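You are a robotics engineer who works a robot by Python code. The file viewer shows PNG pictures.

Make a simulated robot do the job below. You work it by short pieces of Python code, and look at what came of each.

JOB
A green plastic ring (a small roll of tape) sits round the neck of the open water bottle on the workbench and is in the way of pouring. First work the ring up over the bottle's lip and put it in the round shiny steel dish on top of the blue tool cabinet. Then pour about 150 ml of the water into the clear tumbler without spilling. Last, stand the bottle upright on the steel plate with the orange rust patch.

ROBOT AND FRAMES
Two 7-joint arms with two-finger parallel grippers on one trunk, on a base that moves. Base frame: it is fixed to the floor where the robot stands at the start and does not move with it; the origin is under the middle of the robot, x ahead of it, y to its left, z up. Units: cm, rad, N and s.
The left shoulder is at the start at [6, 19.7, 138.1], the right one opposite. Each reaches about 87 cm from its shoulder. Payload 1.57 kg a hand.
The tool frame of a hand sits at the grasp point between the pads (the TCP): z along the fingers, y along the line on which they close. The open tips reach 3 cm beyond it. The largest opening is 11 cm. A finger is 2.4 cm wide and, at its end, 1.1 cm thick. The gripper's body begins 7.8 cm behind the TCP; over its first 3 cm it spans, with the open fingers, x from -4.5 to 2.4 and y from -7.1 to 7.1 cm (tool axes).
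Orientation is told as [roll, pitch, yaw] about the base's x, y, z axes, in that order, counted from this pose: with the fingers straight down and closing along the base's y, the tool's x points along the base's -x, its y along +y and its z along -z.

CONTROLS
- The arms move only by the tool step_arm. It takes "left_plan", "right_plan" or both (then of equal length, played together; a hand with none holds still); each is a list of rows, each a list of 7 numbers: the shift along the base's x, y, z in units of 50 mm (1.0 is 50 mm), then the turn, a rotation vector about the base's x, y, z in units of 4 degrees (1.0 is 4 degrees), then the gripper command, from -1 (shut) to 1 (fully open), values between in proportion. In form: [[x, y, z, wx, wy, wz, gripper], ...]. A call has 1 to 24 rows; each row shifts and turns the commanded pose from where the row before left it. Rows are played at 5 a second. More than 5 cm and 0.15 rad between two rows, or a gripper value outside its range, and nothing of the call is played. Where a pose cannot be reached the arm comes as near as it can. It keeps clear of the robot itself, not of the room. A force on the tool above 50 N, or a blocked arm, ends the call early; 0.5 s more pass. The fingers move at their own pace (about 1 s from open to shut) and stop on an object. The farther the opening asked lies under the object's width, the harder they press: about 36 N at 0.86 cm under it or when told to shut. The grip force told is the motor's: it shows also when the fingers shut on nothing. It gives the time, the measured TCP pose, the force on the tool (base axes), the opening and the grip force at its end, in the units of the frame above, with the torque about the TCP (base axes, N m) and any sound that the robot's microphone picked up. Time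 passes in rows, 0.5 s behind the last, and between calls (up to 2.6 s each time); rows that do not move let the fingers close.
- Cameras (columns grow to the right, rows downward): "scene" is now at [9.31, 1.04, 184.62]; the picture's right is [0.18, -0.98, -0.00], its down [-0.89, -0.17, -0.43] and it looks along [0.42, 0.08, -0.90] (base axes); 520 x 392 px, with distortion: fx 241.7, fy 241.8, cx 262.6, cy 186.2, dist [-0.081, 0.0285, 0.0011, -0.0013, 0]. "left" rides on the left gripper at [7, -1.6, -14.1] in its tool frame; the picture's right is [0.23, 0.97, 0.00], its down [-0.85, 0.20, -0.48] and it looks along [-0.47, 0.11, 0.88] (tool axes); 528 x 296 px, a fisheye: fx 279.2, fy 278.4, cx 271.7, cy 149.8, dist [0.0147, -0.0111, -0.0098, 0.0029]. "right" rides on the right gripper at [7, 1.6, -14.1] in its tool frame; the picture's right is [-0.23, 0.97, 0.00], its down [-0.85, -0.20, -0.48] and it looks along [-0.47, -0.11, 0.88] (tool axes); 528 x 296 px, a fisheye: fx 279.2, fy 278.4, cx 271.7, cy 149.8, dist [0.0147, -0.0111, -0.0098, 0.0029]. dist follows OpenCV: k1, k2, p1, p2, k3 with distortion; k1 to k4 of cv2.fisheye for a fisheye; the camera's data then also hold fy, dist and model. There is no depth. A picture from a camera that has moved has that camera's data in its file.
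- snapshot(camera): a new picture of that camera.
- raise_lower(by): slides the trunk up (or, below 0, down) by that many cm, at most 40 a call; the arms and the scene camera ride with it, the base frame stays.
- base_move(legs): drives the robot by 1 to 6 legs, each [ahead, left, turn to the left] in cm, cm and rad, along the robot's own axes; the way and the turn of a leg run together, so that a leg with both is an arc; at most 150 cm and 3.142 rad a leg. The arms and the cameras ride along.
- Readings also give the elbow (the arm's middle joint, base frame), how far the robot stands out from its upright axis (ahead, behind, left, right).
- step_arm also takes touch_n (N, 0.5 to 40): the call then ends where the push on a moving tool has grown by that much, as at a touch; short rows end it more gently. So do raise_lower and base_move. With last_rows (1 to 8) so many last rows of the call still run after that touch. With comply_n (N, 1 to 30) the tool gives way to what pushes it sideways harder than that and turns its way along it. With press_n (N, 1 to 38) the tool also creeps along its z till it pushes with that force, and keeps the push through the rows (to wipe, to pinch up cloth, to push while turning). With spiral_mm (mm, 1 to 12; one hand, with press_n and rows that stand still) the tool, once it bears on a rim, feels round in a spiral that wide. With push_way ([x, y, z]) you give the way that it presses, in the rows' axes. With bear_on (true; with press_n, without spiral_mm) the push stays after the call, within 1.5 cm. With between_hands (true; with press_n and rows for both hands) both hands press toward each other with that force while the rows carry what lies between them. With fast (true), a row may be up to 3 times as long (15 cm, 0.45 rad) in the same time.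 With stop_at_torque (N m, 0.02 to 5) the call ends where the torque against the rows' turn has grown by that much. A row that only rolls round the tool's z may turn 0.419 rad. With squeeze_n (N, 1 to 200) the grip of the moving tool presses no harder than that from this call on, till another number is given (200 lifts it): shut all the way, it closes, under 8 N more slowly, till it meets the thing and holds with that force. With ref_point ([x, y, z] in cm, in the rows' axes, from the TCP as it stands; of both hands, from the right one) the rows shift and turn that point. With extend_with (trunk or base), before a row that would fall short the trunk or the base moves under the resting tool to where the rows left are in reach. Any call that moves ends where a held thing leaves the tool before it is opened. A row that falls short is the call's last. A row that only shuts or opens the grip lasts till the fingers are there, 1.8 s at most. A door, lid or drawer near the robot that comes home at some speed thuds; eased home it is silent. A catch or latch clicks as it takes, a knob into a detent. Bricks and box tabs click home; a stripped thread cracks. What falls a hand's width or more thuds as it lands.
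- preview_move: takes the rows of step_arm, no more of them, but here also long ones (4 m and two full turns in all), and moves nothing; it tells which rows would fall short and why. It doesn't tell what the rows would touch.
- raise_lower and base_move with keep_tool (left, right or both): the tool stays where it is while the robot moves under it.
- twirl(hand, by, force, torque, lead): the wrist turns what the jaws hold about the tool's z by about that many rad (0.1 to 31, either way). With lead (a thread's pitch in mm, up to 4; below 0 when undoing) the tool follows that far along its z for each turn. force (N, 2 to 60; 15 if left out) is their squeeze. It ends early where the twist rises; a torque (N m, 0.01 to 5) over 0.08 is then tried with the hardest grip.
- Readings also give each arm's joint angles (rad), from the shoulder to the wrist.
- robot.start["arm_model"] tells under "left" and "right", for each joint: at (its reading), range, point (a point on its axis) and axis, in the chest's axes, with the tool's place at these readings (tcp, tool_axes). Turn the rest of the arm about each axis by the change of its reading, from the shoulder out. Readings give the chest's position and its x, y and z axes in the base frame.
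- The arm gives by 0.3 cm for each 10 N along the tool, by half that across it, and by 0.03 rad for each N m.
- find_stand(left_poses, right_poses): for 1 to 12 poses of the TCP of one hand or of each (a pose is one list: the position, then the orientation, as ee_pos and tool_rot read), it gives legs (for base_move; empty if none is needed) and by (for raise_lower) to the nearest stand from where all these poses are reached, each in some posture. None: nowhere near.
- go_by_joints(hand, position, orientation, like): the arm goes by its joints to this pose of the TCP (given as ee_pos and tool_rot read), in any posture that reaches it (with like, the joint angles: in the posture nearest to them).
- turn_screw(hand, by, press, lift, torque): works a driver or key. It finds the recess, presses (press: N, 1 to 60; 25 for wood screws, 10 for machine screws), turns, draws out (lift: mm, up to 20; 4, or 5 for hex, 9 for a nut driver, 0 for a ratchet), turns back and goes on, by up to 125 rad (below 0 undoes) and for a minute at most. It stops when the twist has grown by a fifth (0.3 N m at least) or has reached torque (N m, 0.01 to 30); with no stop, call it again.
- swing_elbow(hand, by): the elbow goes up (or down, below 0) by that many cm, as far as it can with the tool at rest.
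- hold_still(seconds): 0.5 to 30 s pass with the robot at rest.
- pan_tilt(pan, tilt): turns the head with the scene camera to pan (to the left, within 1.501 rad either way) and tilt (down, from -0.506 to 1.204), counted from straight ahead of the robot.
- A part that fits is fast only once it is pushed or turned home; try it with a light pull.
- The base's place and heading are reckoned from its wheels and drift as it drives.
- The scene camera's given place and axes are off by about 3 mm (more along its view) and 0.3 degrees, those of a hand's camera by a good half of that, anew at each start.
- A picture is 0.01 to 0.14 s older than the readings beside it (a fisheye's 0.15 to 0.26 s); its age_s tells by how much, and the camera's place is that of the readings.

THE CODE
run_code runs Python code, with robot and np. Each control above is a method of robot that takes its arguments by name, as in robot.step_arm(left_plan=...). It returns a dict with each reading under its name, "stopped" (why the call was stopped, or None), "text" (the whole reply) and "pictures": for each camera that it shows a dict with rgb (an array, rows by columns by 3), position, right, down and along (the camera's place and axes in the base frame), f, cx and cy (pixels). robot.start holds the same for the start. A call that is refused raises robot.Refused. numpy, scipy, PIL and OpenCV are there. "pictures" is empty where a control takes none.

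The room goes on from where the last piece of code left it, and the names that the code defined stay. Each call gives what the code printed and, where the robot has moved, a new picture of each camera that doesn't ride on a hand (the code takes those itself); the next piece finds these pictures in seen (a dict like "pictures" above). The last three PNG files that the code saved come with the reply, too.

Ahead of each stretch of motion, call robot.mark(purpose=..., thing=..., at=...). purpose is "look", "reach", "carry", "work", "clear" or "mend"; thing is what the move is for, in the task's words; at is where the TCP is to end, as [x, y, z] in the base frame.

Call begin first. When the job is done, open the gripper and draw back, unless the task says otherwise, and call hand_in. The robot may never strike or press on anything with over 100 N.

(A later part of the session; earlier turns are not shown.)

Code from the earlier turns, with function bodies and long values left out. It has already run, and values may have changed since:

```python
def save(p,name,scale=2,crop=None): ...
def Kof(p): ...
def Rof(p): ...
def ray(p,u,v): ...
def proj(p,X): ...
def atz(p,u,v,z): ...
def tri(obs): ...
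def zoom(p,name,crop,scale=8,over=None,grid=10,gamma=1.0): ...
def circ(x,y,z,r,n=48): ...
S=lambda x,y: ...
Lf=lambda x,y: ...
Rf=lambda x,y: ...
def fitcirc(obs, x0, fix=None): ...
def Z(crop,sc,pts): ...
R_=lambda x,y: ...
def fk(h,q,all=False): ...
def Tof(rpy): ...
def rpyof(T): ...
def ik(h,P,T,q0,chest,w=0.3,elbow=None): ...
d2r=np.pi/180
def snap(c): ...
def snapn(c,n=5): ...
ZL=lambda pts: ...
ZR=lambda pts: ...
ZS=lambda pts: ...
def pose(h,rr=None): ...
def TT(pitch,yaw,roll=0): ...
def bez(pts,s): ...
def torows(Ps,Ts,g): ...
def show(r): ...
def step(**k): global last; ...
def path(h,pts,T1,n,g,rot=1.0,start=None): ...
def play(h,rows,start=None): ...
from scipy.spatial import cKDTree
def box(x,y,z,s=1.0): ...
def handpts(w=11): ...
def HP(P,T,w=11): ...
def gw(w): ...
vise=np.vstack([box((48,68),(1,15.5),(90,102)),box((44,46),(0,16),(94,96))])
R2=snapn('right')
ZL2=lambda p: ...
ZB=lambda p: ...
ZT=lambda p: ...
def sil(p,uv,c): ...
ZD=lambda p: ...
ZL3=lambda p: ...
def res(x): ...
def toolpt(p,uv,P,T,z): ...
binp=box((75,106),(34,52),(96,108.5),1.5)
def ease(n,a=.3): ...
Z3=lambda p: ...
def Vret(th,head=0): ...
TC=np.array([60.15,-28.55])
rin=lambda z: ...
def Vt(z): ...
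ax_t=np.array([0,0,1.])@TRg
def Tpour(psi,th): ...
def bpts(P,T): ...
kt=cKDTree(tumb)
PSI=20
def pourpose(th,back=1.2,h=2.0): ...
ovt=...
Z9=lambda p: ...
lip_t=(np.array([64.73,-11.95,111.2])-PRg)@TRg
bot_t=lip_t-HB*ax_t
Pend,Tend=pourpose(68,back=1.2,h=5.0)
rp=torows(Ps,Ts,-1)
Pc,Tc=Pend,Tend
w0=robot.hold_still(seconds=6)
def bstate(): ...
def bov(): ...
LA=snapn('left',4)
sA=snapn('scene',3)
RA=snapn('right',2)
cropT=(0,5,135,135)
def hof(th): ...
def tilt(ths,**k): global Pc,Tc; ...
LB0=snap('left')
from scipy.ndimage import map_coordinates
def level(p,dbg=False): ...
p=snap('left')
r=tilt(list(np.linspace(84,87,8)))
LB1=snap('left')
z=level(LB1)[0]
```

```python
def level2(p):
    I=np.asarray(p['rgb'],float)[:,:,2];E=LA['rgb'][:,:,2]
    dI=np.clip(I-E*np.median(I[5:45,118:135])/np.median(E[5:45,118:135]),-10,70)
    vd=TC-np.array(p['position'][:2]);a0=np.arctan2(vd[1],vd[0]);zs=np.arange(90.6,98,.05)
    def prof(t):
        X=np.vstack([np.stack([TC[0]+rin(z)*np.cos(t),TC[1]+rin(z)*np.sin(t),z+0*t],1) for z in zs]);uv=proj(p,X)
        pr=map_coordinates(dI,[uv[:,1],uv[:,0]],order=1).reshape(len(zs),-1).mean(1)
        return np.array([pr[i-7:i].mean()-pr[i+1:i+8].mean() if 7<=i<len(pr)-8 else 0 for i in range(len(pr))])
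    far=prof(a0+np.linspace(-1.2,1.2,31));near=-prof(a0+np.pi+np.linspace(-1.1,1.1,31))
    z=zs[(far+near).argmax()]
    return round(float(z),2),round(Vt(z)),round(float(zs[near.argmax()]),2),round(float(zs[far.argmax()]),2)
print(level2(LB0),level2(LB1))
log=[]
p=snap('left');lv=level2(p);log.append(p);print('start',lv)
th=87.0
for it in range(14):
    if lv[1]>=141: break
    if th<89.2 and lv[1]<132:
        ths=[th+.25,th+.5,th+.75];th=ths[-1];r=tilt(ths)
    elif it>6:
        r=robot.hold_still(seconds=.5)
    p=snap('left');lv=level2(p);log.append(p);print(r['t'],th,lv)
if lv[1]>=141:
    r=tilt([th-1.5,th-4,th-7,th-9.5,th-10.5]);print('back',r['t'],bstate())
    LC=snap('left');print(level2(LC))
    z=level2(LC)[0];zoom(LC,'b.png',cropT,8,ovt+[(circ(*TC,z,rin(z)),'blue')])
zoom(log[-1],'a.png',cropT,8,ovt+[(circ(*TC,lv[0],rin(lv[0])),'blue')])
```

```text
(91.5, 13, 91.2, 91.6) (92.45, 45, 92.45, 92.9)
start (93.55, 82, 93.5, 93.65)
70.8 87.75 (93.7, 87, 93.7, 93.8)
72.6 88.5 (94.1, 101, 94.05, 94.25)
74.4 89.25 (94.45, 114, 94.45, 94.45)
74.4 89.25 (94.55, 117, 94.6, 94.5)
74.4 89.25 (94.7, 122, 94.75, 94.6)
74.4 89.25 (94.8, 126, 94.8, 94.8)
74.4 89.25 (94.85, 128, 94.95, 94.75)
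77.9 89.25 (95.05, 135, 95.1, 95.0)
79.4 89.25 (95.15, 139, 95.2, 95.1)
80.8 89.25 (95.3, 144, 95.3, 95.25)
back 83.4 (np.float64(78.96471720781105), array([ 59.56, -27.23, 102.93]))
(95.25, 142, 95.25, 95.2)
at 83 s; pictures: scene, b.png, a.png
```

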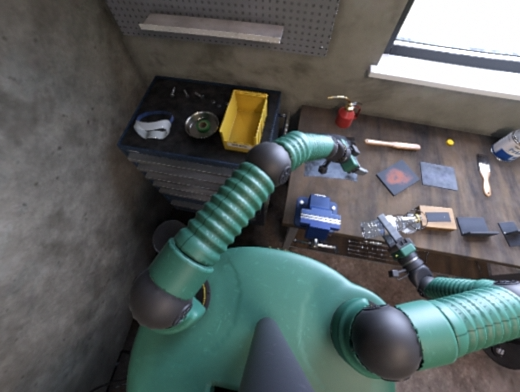

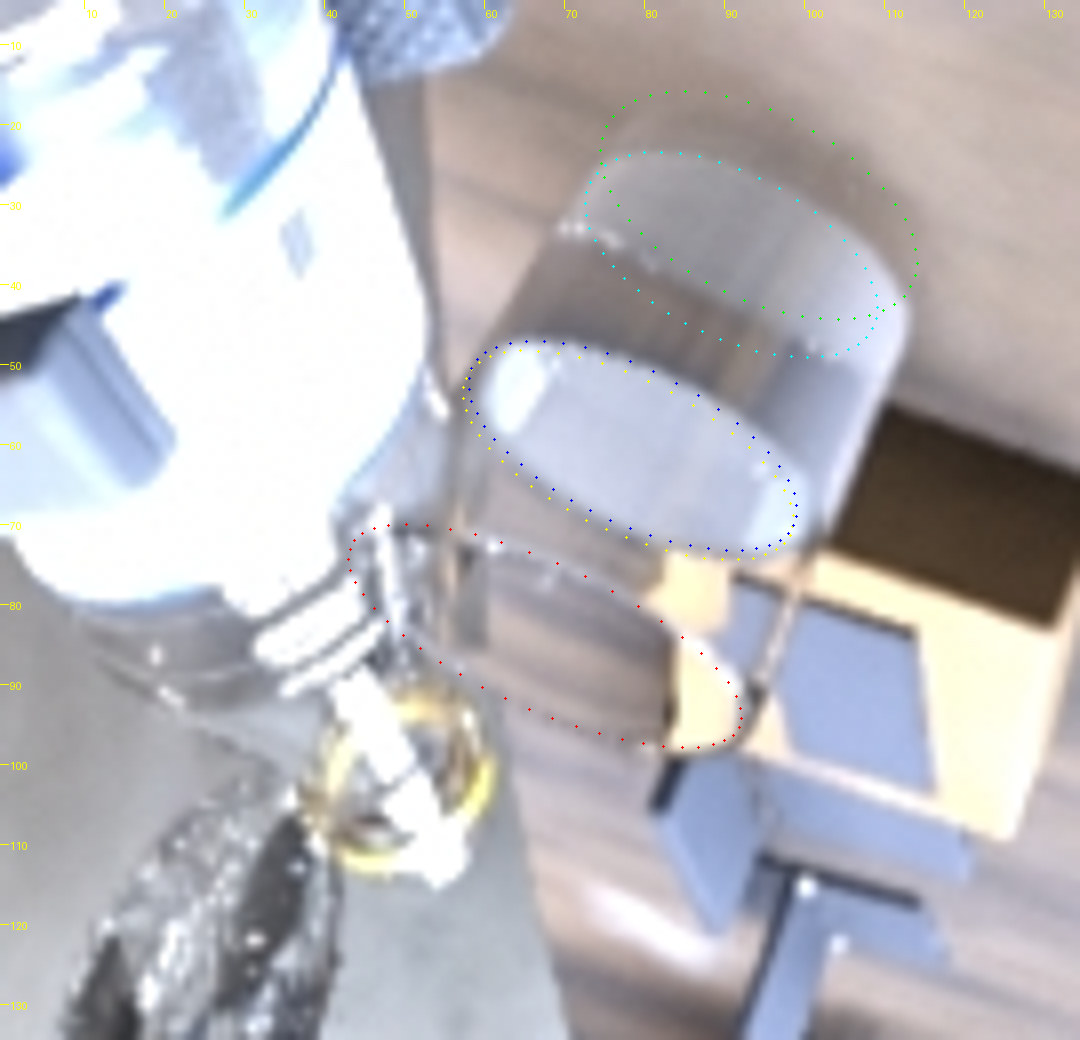

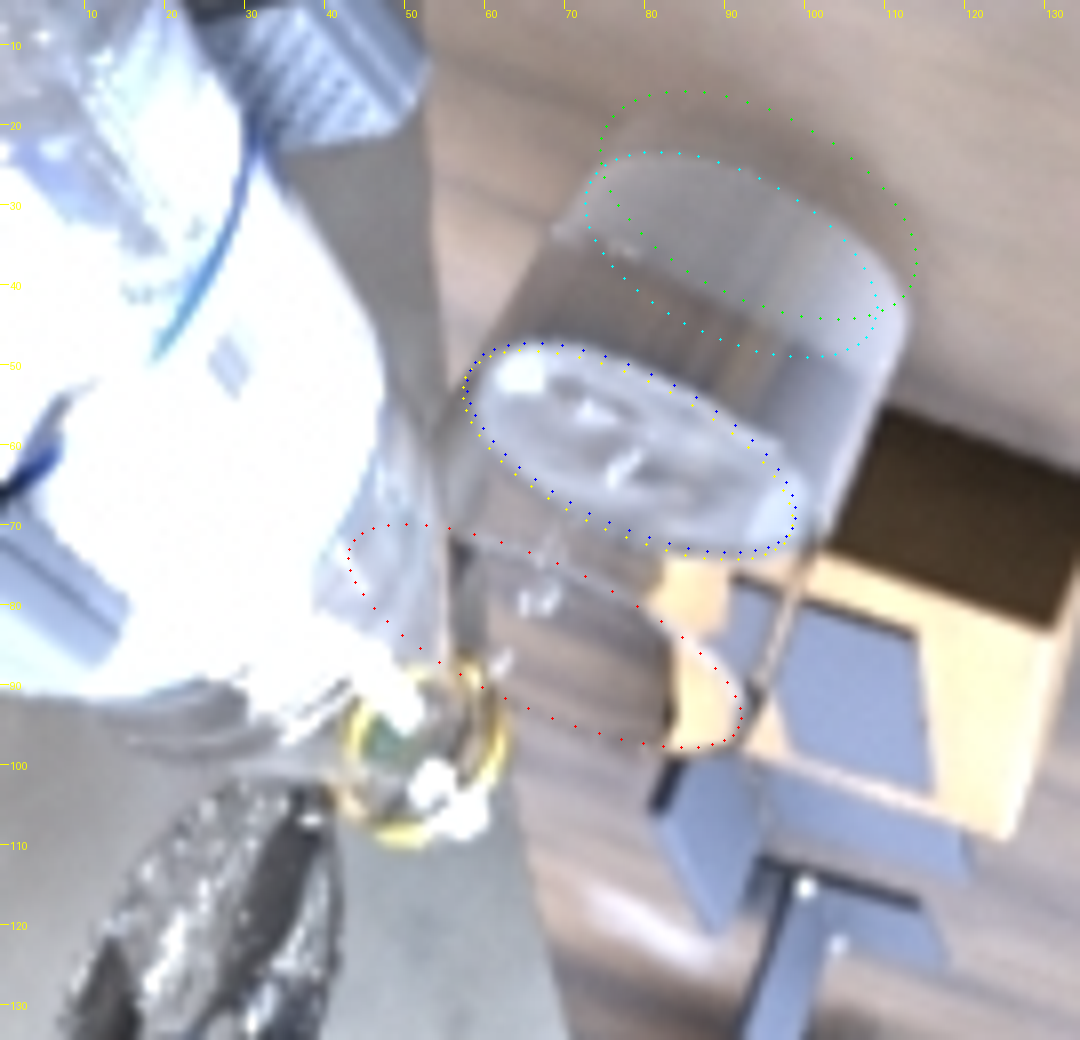

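```python
w1=robot.hold_still(seconds=8);last=w1;print(w0['right_mean force'],w1['right_mean force'],(w1['right_mean force'][2]-w0['right_mean force'][2])/9.81*1000)
LC=snapn('left',5);print(level2(LC))
zoom(LC,'a.png',(35,10,125,105),12)
zoom(R2,'b.png',(15,60,140,215),8,[(circ(60.1,-28.62,z,rin(z),90),'yellow') for z in(91.08,93,95.25,97.5)],gamma=.8)
RC=snapn('right',3);zoom(RC,'c.png',(170,0,360,210),5)
```

```text
[0.05, -0.03, -3.36] [-0.03, 0.02, -1.83] 155.96330275229357
(95.3, 144, 95.3, 95.25)
at 91 s; pictures: scene, a.png, b.png, c.png
```

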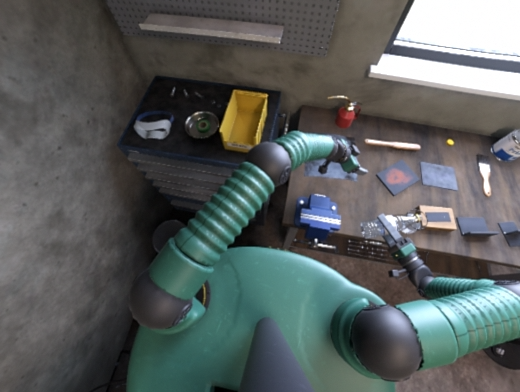

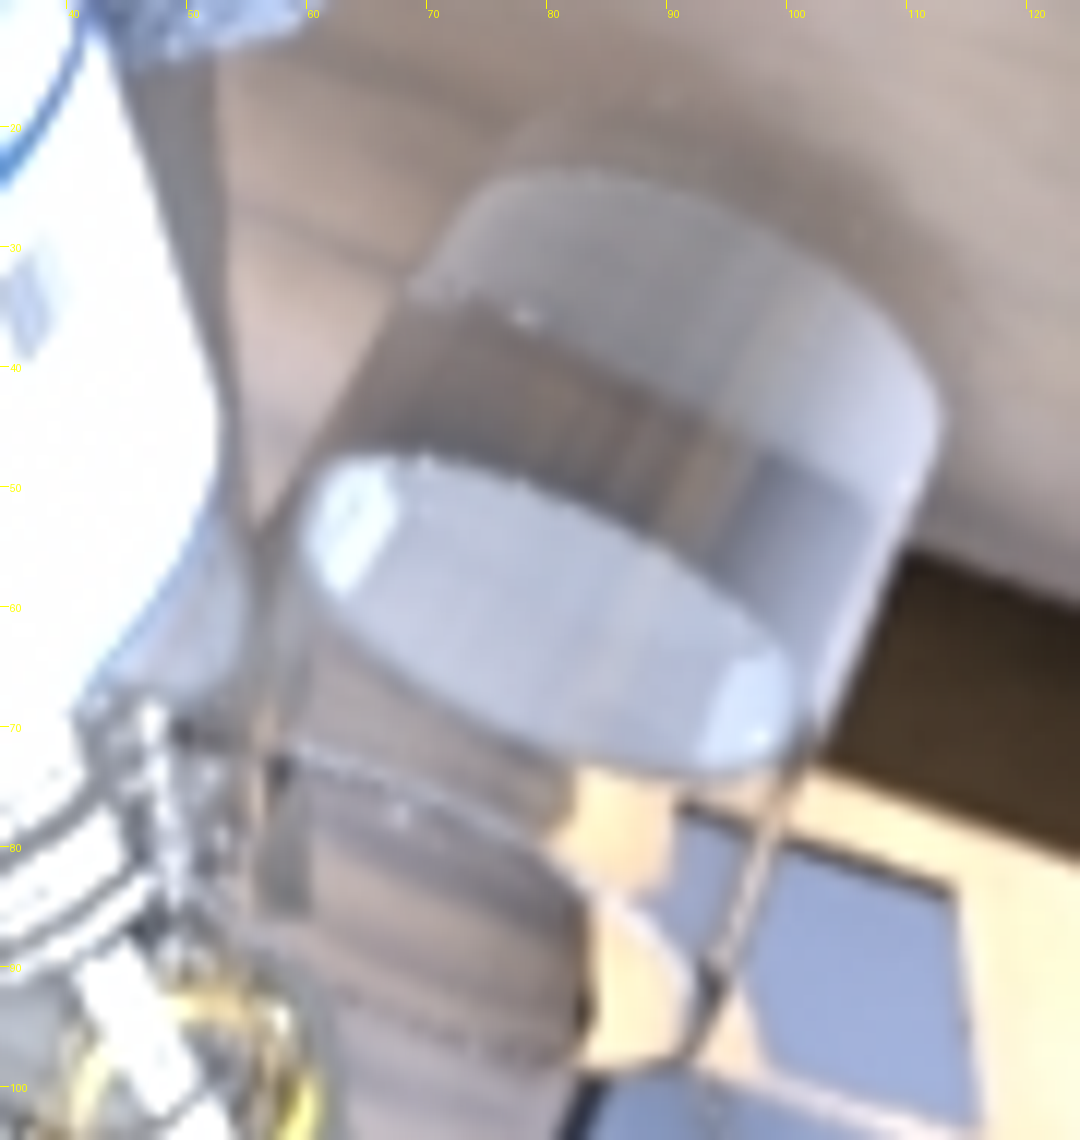

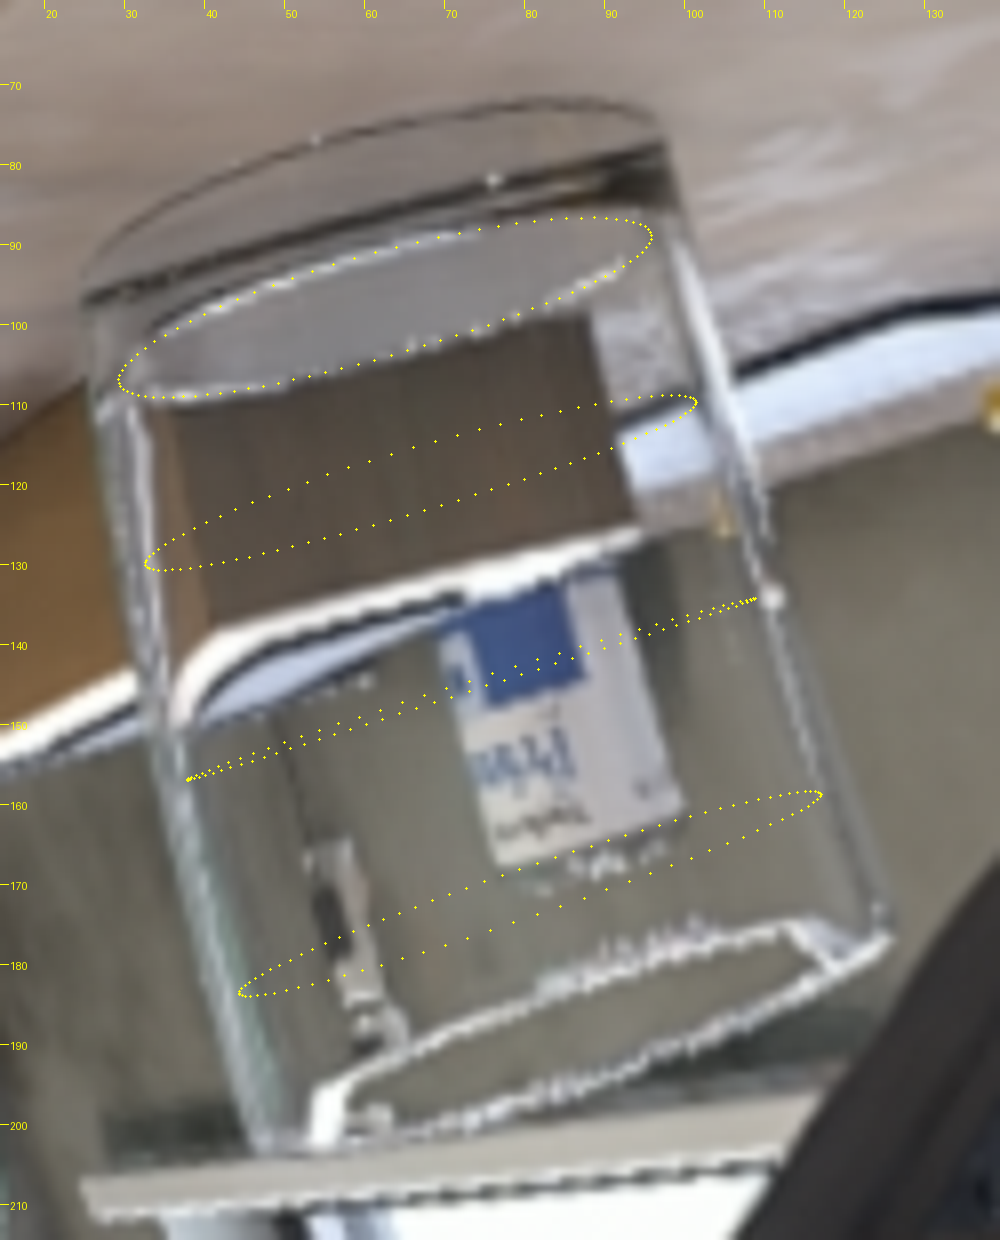

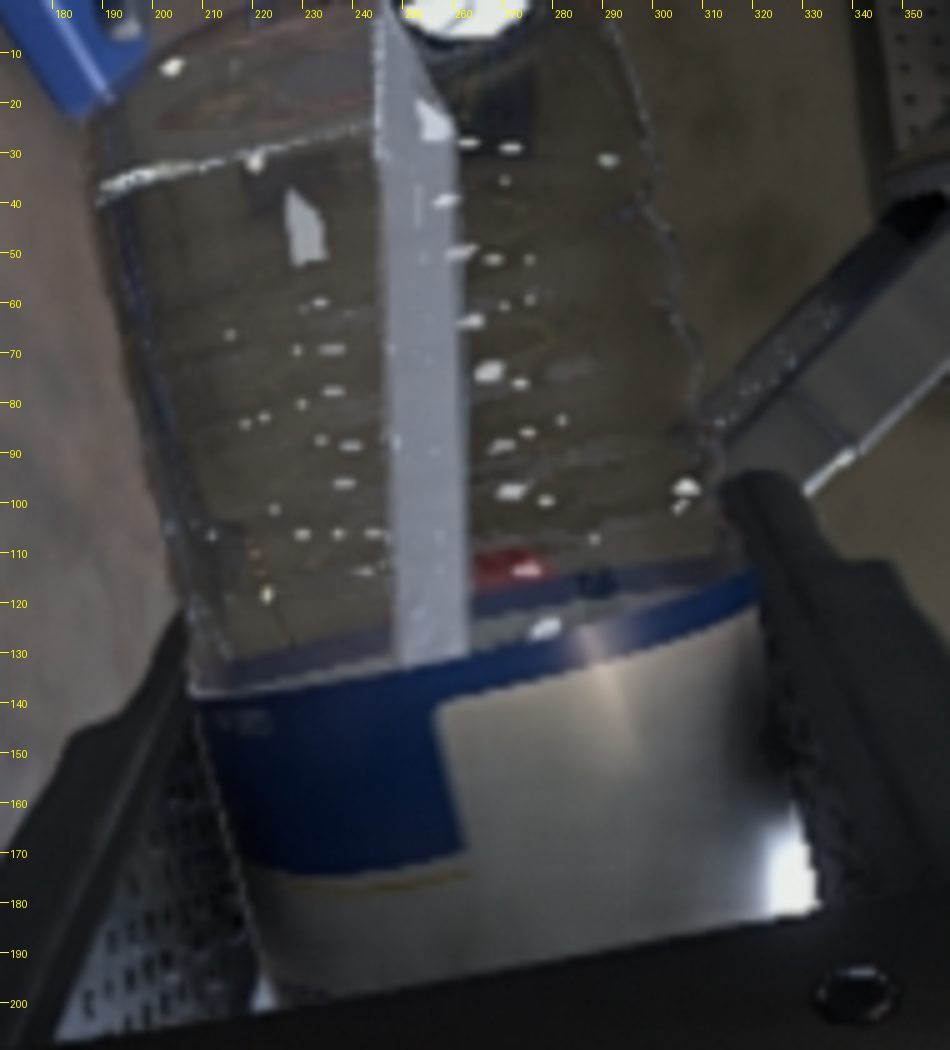

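```python
PL=np.array([82.4,-26.65]);PSI2=-38
Tpl=Tpour(PSI2,0);Pabove=np.r_[PL,92.6]-Tpl@bot_t;print(Pabove)
n=24;th0=78.75
Ps=bez([Pc,Pc+[1,3,5],[70,-9,107],Pabove+[-2,2,6],Pabove],np.r_[0,np.cumsum(np.diff(ease(n,.35))*np.linspace(.6,1.4,n))]/np.sum(np.diff(ease(n,.35))*np.linspace(.6,1.4,n)))
u=np.r_[ease(16,.35),np.ones(8)];v=np.r_[np.zeros(3),ease(20,.35),1]
Ts=[Tc]+[Tpour(PSI+(PSI2-PSI)*v[i],th0*(1-u[i])) for i in range(1,n+1)]
rp=torows(Ps,Ts,-1)
P,T=pose('left');restL=np.array([62,28,124.])
lp=path('left',[P+[-3,7,9],restL],TT(-35,-25),14,gw(8))+[[0,0,0,0,0,0,gw(8)]]*10
for (P,T),(Q,U) in zip(play('right',rp,(Pc,Tc)),play('left',lp)):
    bp=bpts(P,T);hp=HP(P,T,6);al=np.vstack([bp,hp])
    print(P,'tumb',kt.query(al)[0].min().round(1),'vise',cKDTree(vise).query(al)[0].min().round(1),'left',cKDTree(HP(Q,U,8)).query(al)[0].min().round(1),'minz',bp[:,2].min().round(1),hp[:,2].min().round(1),'Lclear',cKDTree(np.vstack([vise,binp])).query(HP(Q,U,8))[0].min().round(1))
print(np.linalg.norm(np.array(rp)[:,3:6],axis=1).max()*4*d2r)
print(robot.preview_move(right_plan=rp,left_plan=lp)['text'])
```

```text
[ 82.5  -26.71 100.2 ]
[ 55.19 -14.46 100.31] tumb 2.0 vise 7.5 left 15.6 minz 95.8 93.2 Lclear 7.0
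[ 55.28 -14.29 100.6 ] tumb 2.7 vise 7.4 left 15.6 minz 95.8 93.6 Lclear 7.2
[ 55.5  -13.99 101.08] tumb 3.7 vise 7.1 left 15.6 minz 95.9 94.2 Lclear 7.1
[ 55.95 -13.61 101.7 ] tumb 4.4 vise 6.8 left 15.8 minz 96.0 95.1 Lclear 7.5
[ 56.71 -13.21 102.39] tumb 3.9 vise 6.6 left 16.1 minz 96.1 96.1 Lclear 8.9
[ 57.78 -12.87 103.08] tumb 4.1 vise 6.4 left 16.8 minz 96.3 96.7 Lclear 10.6
[ 59.14 -12.66 103.71] tumb 4.9 vise 6.5 left 18.1 minz 96.6 97.2 Lclear 12.1
[ 60.71 -12.63 104.26] tumb 5.7 vise 6.9 left 20.3 minz 96.7 97.7 Lclear 13.5
[ 62.4  -12.79 104.7 ] tumb 6.1 vise 7.5 left 23.1 minz 96.9 98.1 Lclear 14.8
[ 64.15 -13.15 105.05] tumb 6.1 vise 8.3 left 25.6 minz 97.1 98.6 Lclear 14.4
[ 65.95 -13.69 105.29] tumb 6.0 vise 8.8 left 27.3 minz 97.3 99.0 Lclear 14.3
[ 67.77 -14.41 105.45] tumb 6.2 vise 8.8 left 29.0 minz 97.5 99.4 Lclear 14.9
[ 69.59 -15.31 105.51] tumb 6.5 vise 8.8 left 29.7 minz 97.6 99.7 Lclear 15.7
[ 71.41 -16.37 105.48] tumb 6.8 vise 8.9 left 29.8 minz 97.7 100.0 Lclear 16.0
[ 73.21 -17.58 105.35] tumb 6.9 vise 8.8 left 29.9 minz 97.7 100.0 Lclear 16.0
[ 74.97 -18.94 105.1 ] tumb 6.9 vise 8.3 left 28.8 minz 97.5 99.8 Lclear 16.0
[ 76.67 -20.42 104.72] tumb 6.8 vise 7.9 left 28.0 minz 97.1 99.4 Lclear 16.0
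[ 78.23 -21.92 104.19] tumb 6.8 vise 7.5 left 27.7 minz 96.6 98.9 Lclear 16.0
[ 79.6  -23.37 103.53] tumb 6.6 vise 7.1 left 27.8 minz 95.9 98.2 Lclear 16.0
[ 80.73 -24.64 102.75] tumb 6.4 vise 6.7 left 28.2 minz 95.1 97.4 Lclear 16.0
[ 81.58 -25.65 101.88] tumb 6.0 vise 6.3 left 28.8 minz 94.3 96.6 Lclear 16.0
[ 82.13 -26.31 101.05] tumb 5.7 vise 6.1 left 29.3 minz 93.5 95.8 Lclear 16.0
[ 82.42 -26.63 100.43] tumb 5.4 vise 6.0 left 29.7 minz 92.8 95.1 Lclear 16.0
[ 82.5  -26.71 100.2 ] tumb 5.3 vise 6.0 left 29.9 minz 92.6 94.9 Lclear 16.0
0.13341532067258857
every row is in reach
at 91 s; pictures: scene
```

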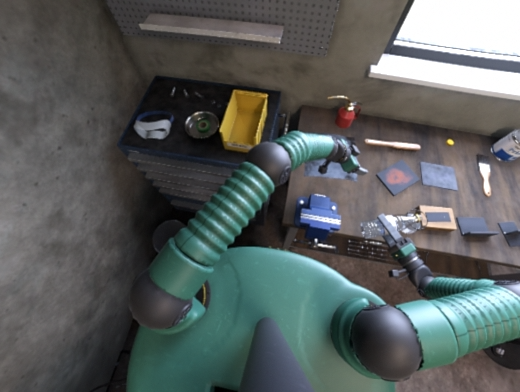

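```python
robot.mark(purpose='carry',thing='water bottle to the steel plate with the rust patch',at=(Pabove-[0,0,1.7]).tolist())
r=step(right_plan=rp,left_plan=lp);show(r);print(bstate())
RD=snapn('right',2);sD=snapn('scene',2)
ovp=[(circ(*PL,90.9,3.1),'red')]
zoom(RD,'a.png',(0,0,528,296),3,bov()+ovp,grid=20);zoom(sD,'b.png',(340,135,450,255),9,bov()+ovp)
```

```text
t 97.3 stopped None
left [ 62.18  28.17 123.95] [  0.23 -35.24 -25.21] F [0.4, 0.4, 0.0] M [0.01, -0.04, -0.02] w 7.99 0.0 q [ 0.48  0.29  0.81  2.36 -1.92  0.1   1.69] el [31.42, 45.16, 167.22]
right [ 82.4  -26.85 100.4 ] [  0.   -72.82 -38.33] F [0.5, 0.6, -2.6] M [-0.02, -0.01, 0.02] w 5.98 20.4 q [ 0.75  1.7   0.65  1.2   0.05 -1.02 -0.69] el [44.2, -16.42, 131.41]
(np.float64(0.23884444209698036), array([ 82.33, -26.83, 114.1 ]))
at 97 s; pictures: scene, a.png, b.png
```

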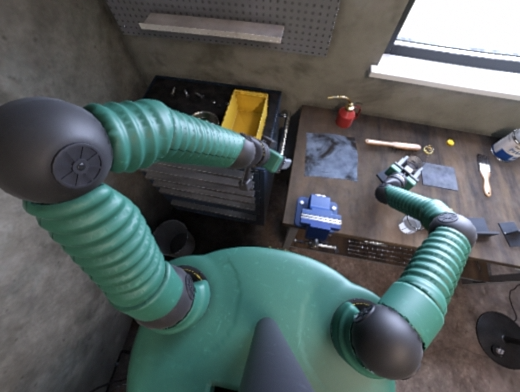

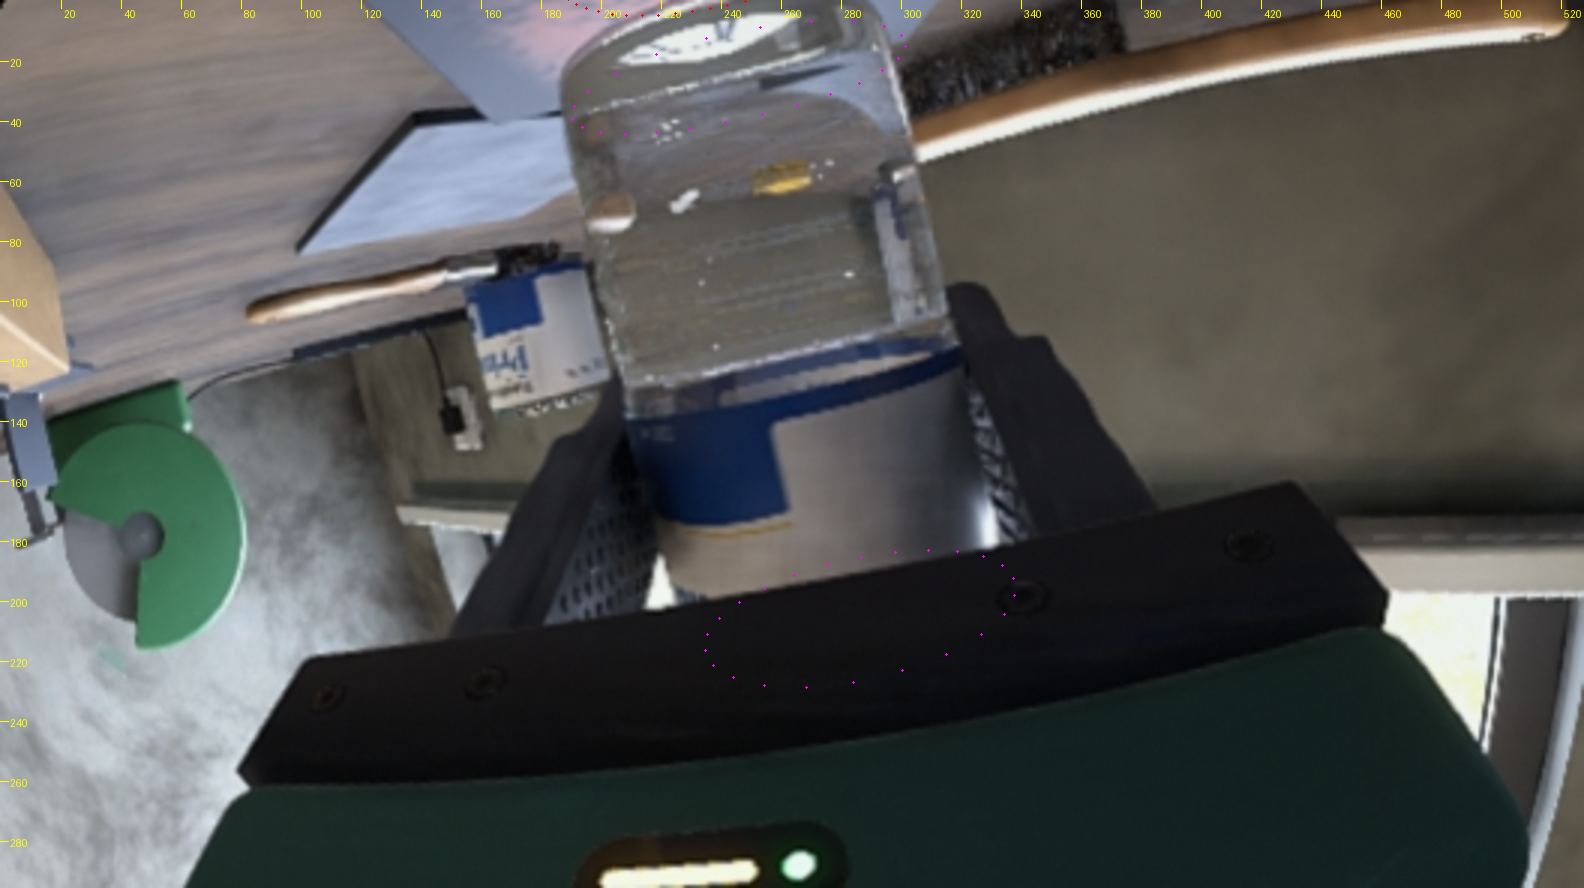

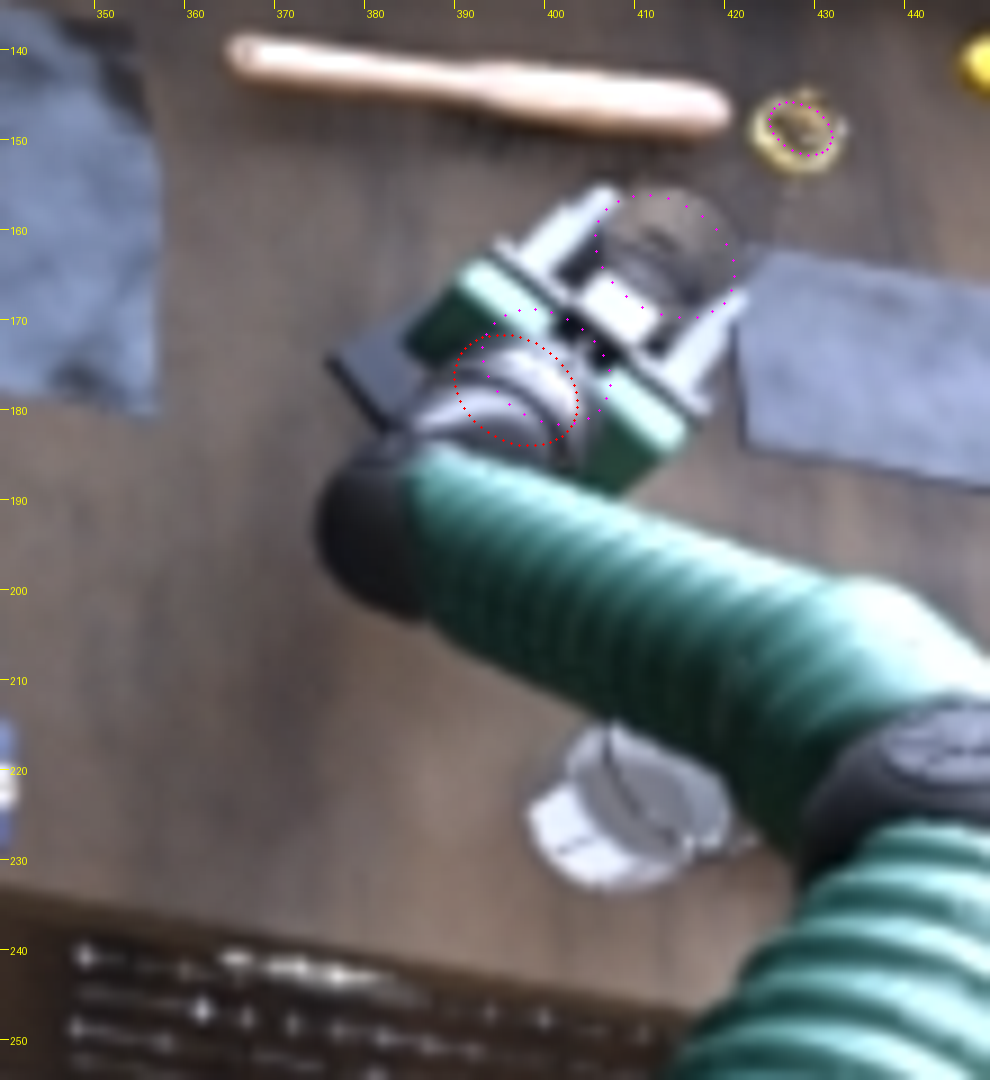

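```python
rows=[[0,0,-dz/5,0,0,0,-1] for dz in [.3]*4+[.15]*12]
r=step(right_plan=rows,touch_n=3);show(r);P,T=pose('right');print(bstate(),P+T@bot_t)
RE=snapn('right',2);zoom(RE,'a.png',(0,0,528,296),2,ovp,grid=20)
```

```text
t 99.9 stopped stopped in row 10 (right hand): the force on the tool changed by as much as was asked; the commanded pose now lies on the row's line, as far along as the tool got
left [ 62.15  28.18 123.93] [  0.23 -35.41 -25.04] F [0.2, 0.0, 0.3] M [-0.03, 0.03, 0.01] w 7.99 0.1 q [ 0.48  0.29  0.81  2.36 -1.92  0.1   1.69] el [31.45, 45.08, 166.97]
right [ 82.31 -26.82  98.62] [  0.   -72.88 -38.45] F [0.1, 0.0, 0.6] M [0.02, -0.02, 0.01] w 5.98 21.2 q [ 0.73  1.75  0.64  1.13  0.03 -1.   -0.67] el [44.11, -15.56, 129.63]
(np.float64(0.18453288963936362), array([ 82.23, -26.79, 112.32])) [ 82.2  -26.73  91.02]
at 100 s; pictures: scene, a.png
```

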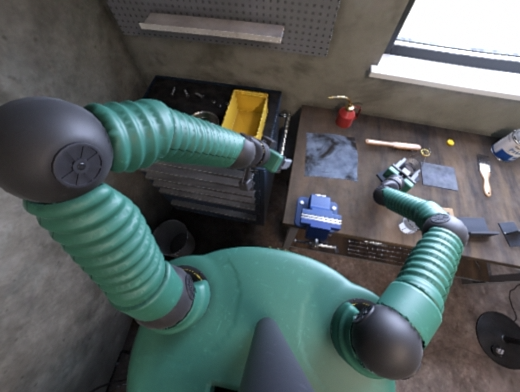

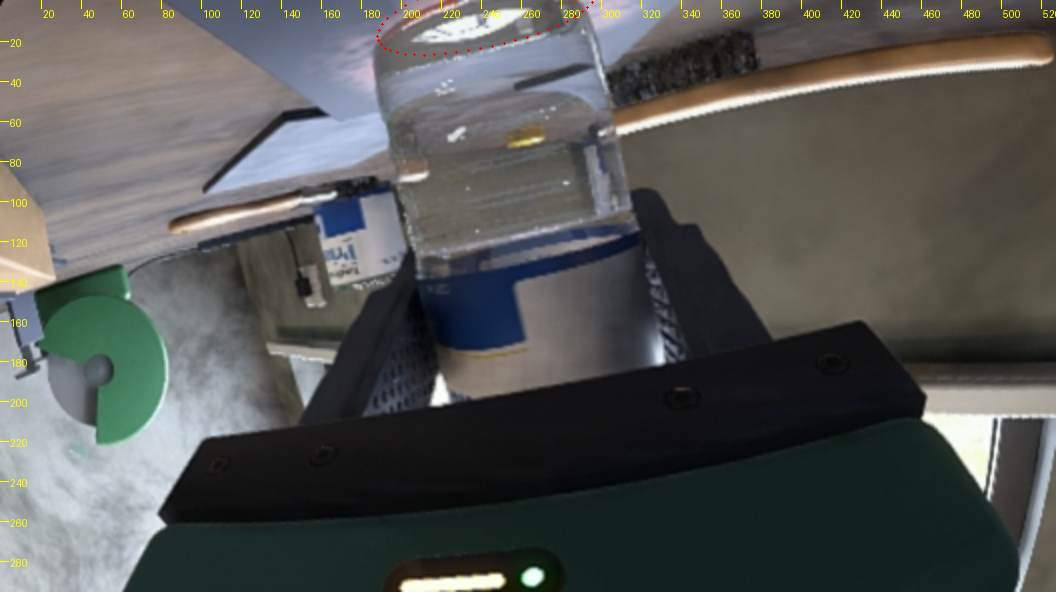

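```python
P,T=pose('right');hd=T[:,2].copy();hd[2]=0;hd/=np.linalg.norm(hd)
Pout=P-16*hd+[0,0,14]
rp=[[0,0,0,0,0,0,gw(7.5)],[0,0,0,0,0,0,1]]+path('right',[P-9*hd+[0,0,4],Pout],TT(-55,PSI2),12,1,rot=1.5)
bk=cKDTree(bpts(P,T))
print([(float(kt.query(HP(p,t))[0].min().round(1)),float(cKDTree(vise).query(HP(p,t))[0].min().round(1)),float(bk.query(HP(p,t))[0].min().round(1))) for p,t in play('right',rp)])
pv=robot.preview_move(right_plan=rp)['text'];print(pv);assert 'every row is in reach' in pv
assert min(min(kt.query(HP(p,t))[0].min(),cKDTree(vise).query(HP(p,t))[0].min(),bk.query(HP(p,t))[0].min()) for p,t in play('right',rp))>2
robot.mark(purpose='clear',thing='water bottle on the rusty steel plate',at=Pout.tolist())
r=step(right_plan=rp);show(r)
RF=snapn('right',2);sF=snapn('scene',3);LF=snapn('left',2)
zoom(RF,'a.png',(0,0,528,296),2,None,grid=0);zoom(sF,'b.png',(110,60,520,270),3,None,grid=0,gamma=.75);zoom(LF,'c.png',(0,0,528,296),2,None,grid=0,gamma=.75)
```

```text
[(4.3, 5.8, 2.3), (4.3, 5.8, 2.3), (4.4, 5.5, 2.3), (4.5, 4.9, 2.3), (4.8, 4.7, 2.3), (5.3, 5.5, 2.7), (6.1, 6.8, 3.6), (7.5, 7.1, 4.7), (8.2, 6.7, 6.2), (8.9, 7.3, 7.8), (9.6, 8.6, 9.5), (10.6, 9.8, 11.1), (11.4, 10.9, 12.0), (11.8, 11.4, 12.3)]
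every row is in reach
t 103.8 stopped None
left [ 62.13  28.18 123.94] [  0.23 -35.41 -25.04] F [-0.4, -0.3, -0.4] M [0.02, -0.03, -0.02] w 7.99 0.1 q [ 0.47  0.28  0.8   2.36 -1.9   0.1   1.68] el [31.44, 44.98, 167.42]
right [ 69.84 -16.64 112.5 ] [ -0.23 -55.23 -37.7 ] F [0.3, 0.1, -0.8] M [-0.01, -0.01, 0.06] w 10.98 0.1 q [ 0.99  1.15  0.87  2.14  0.53 -1.19 -0.85] el [38.71, -20.43, 148.82]
at 104 s; pictures: scene, a.png, b.png, c.png
```

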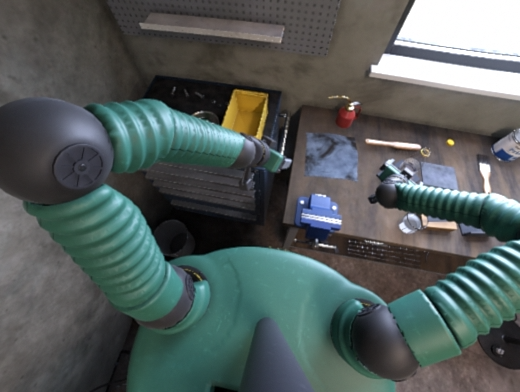

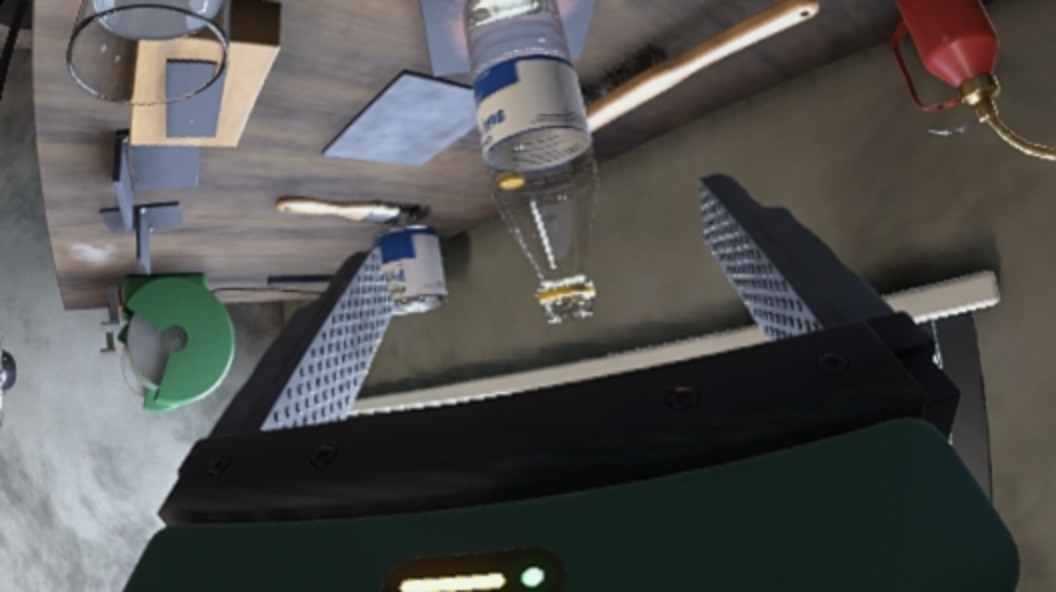

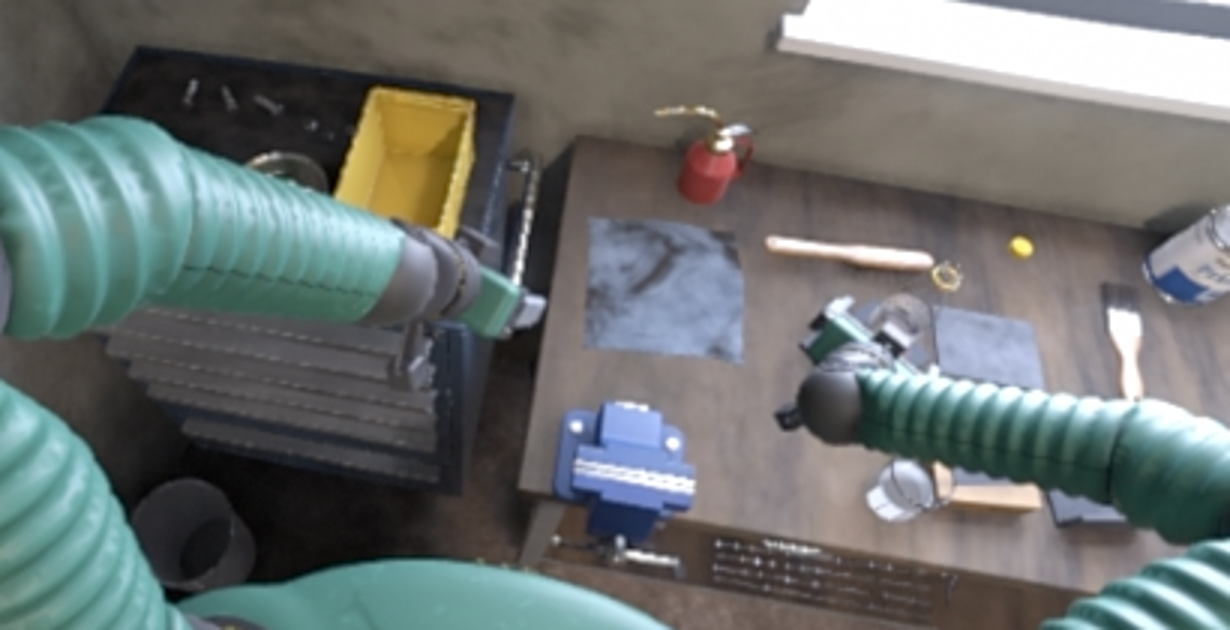

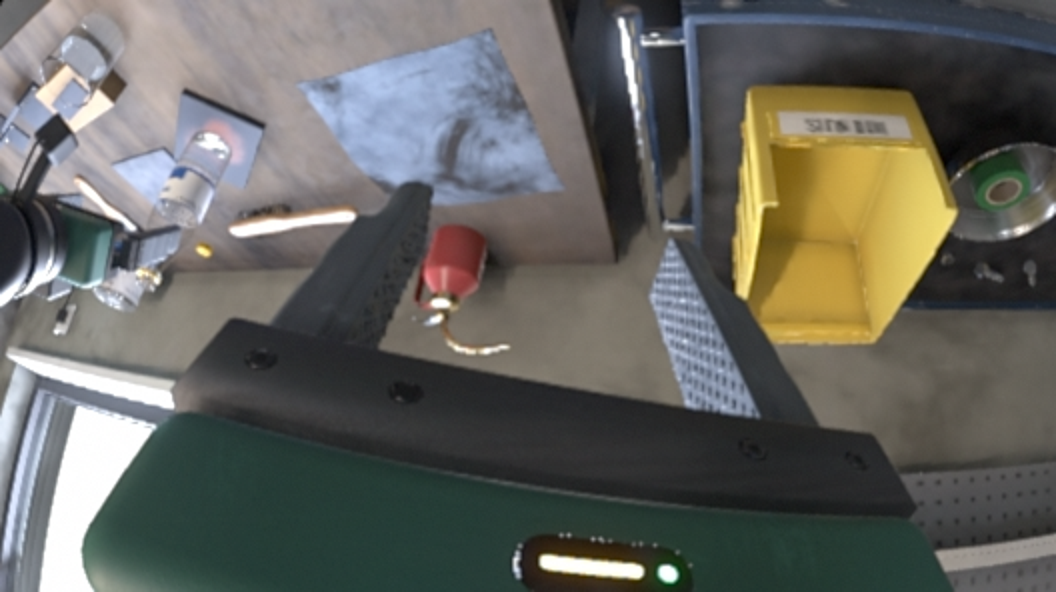

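Request:
hand_in()

```text
Handed in.
```

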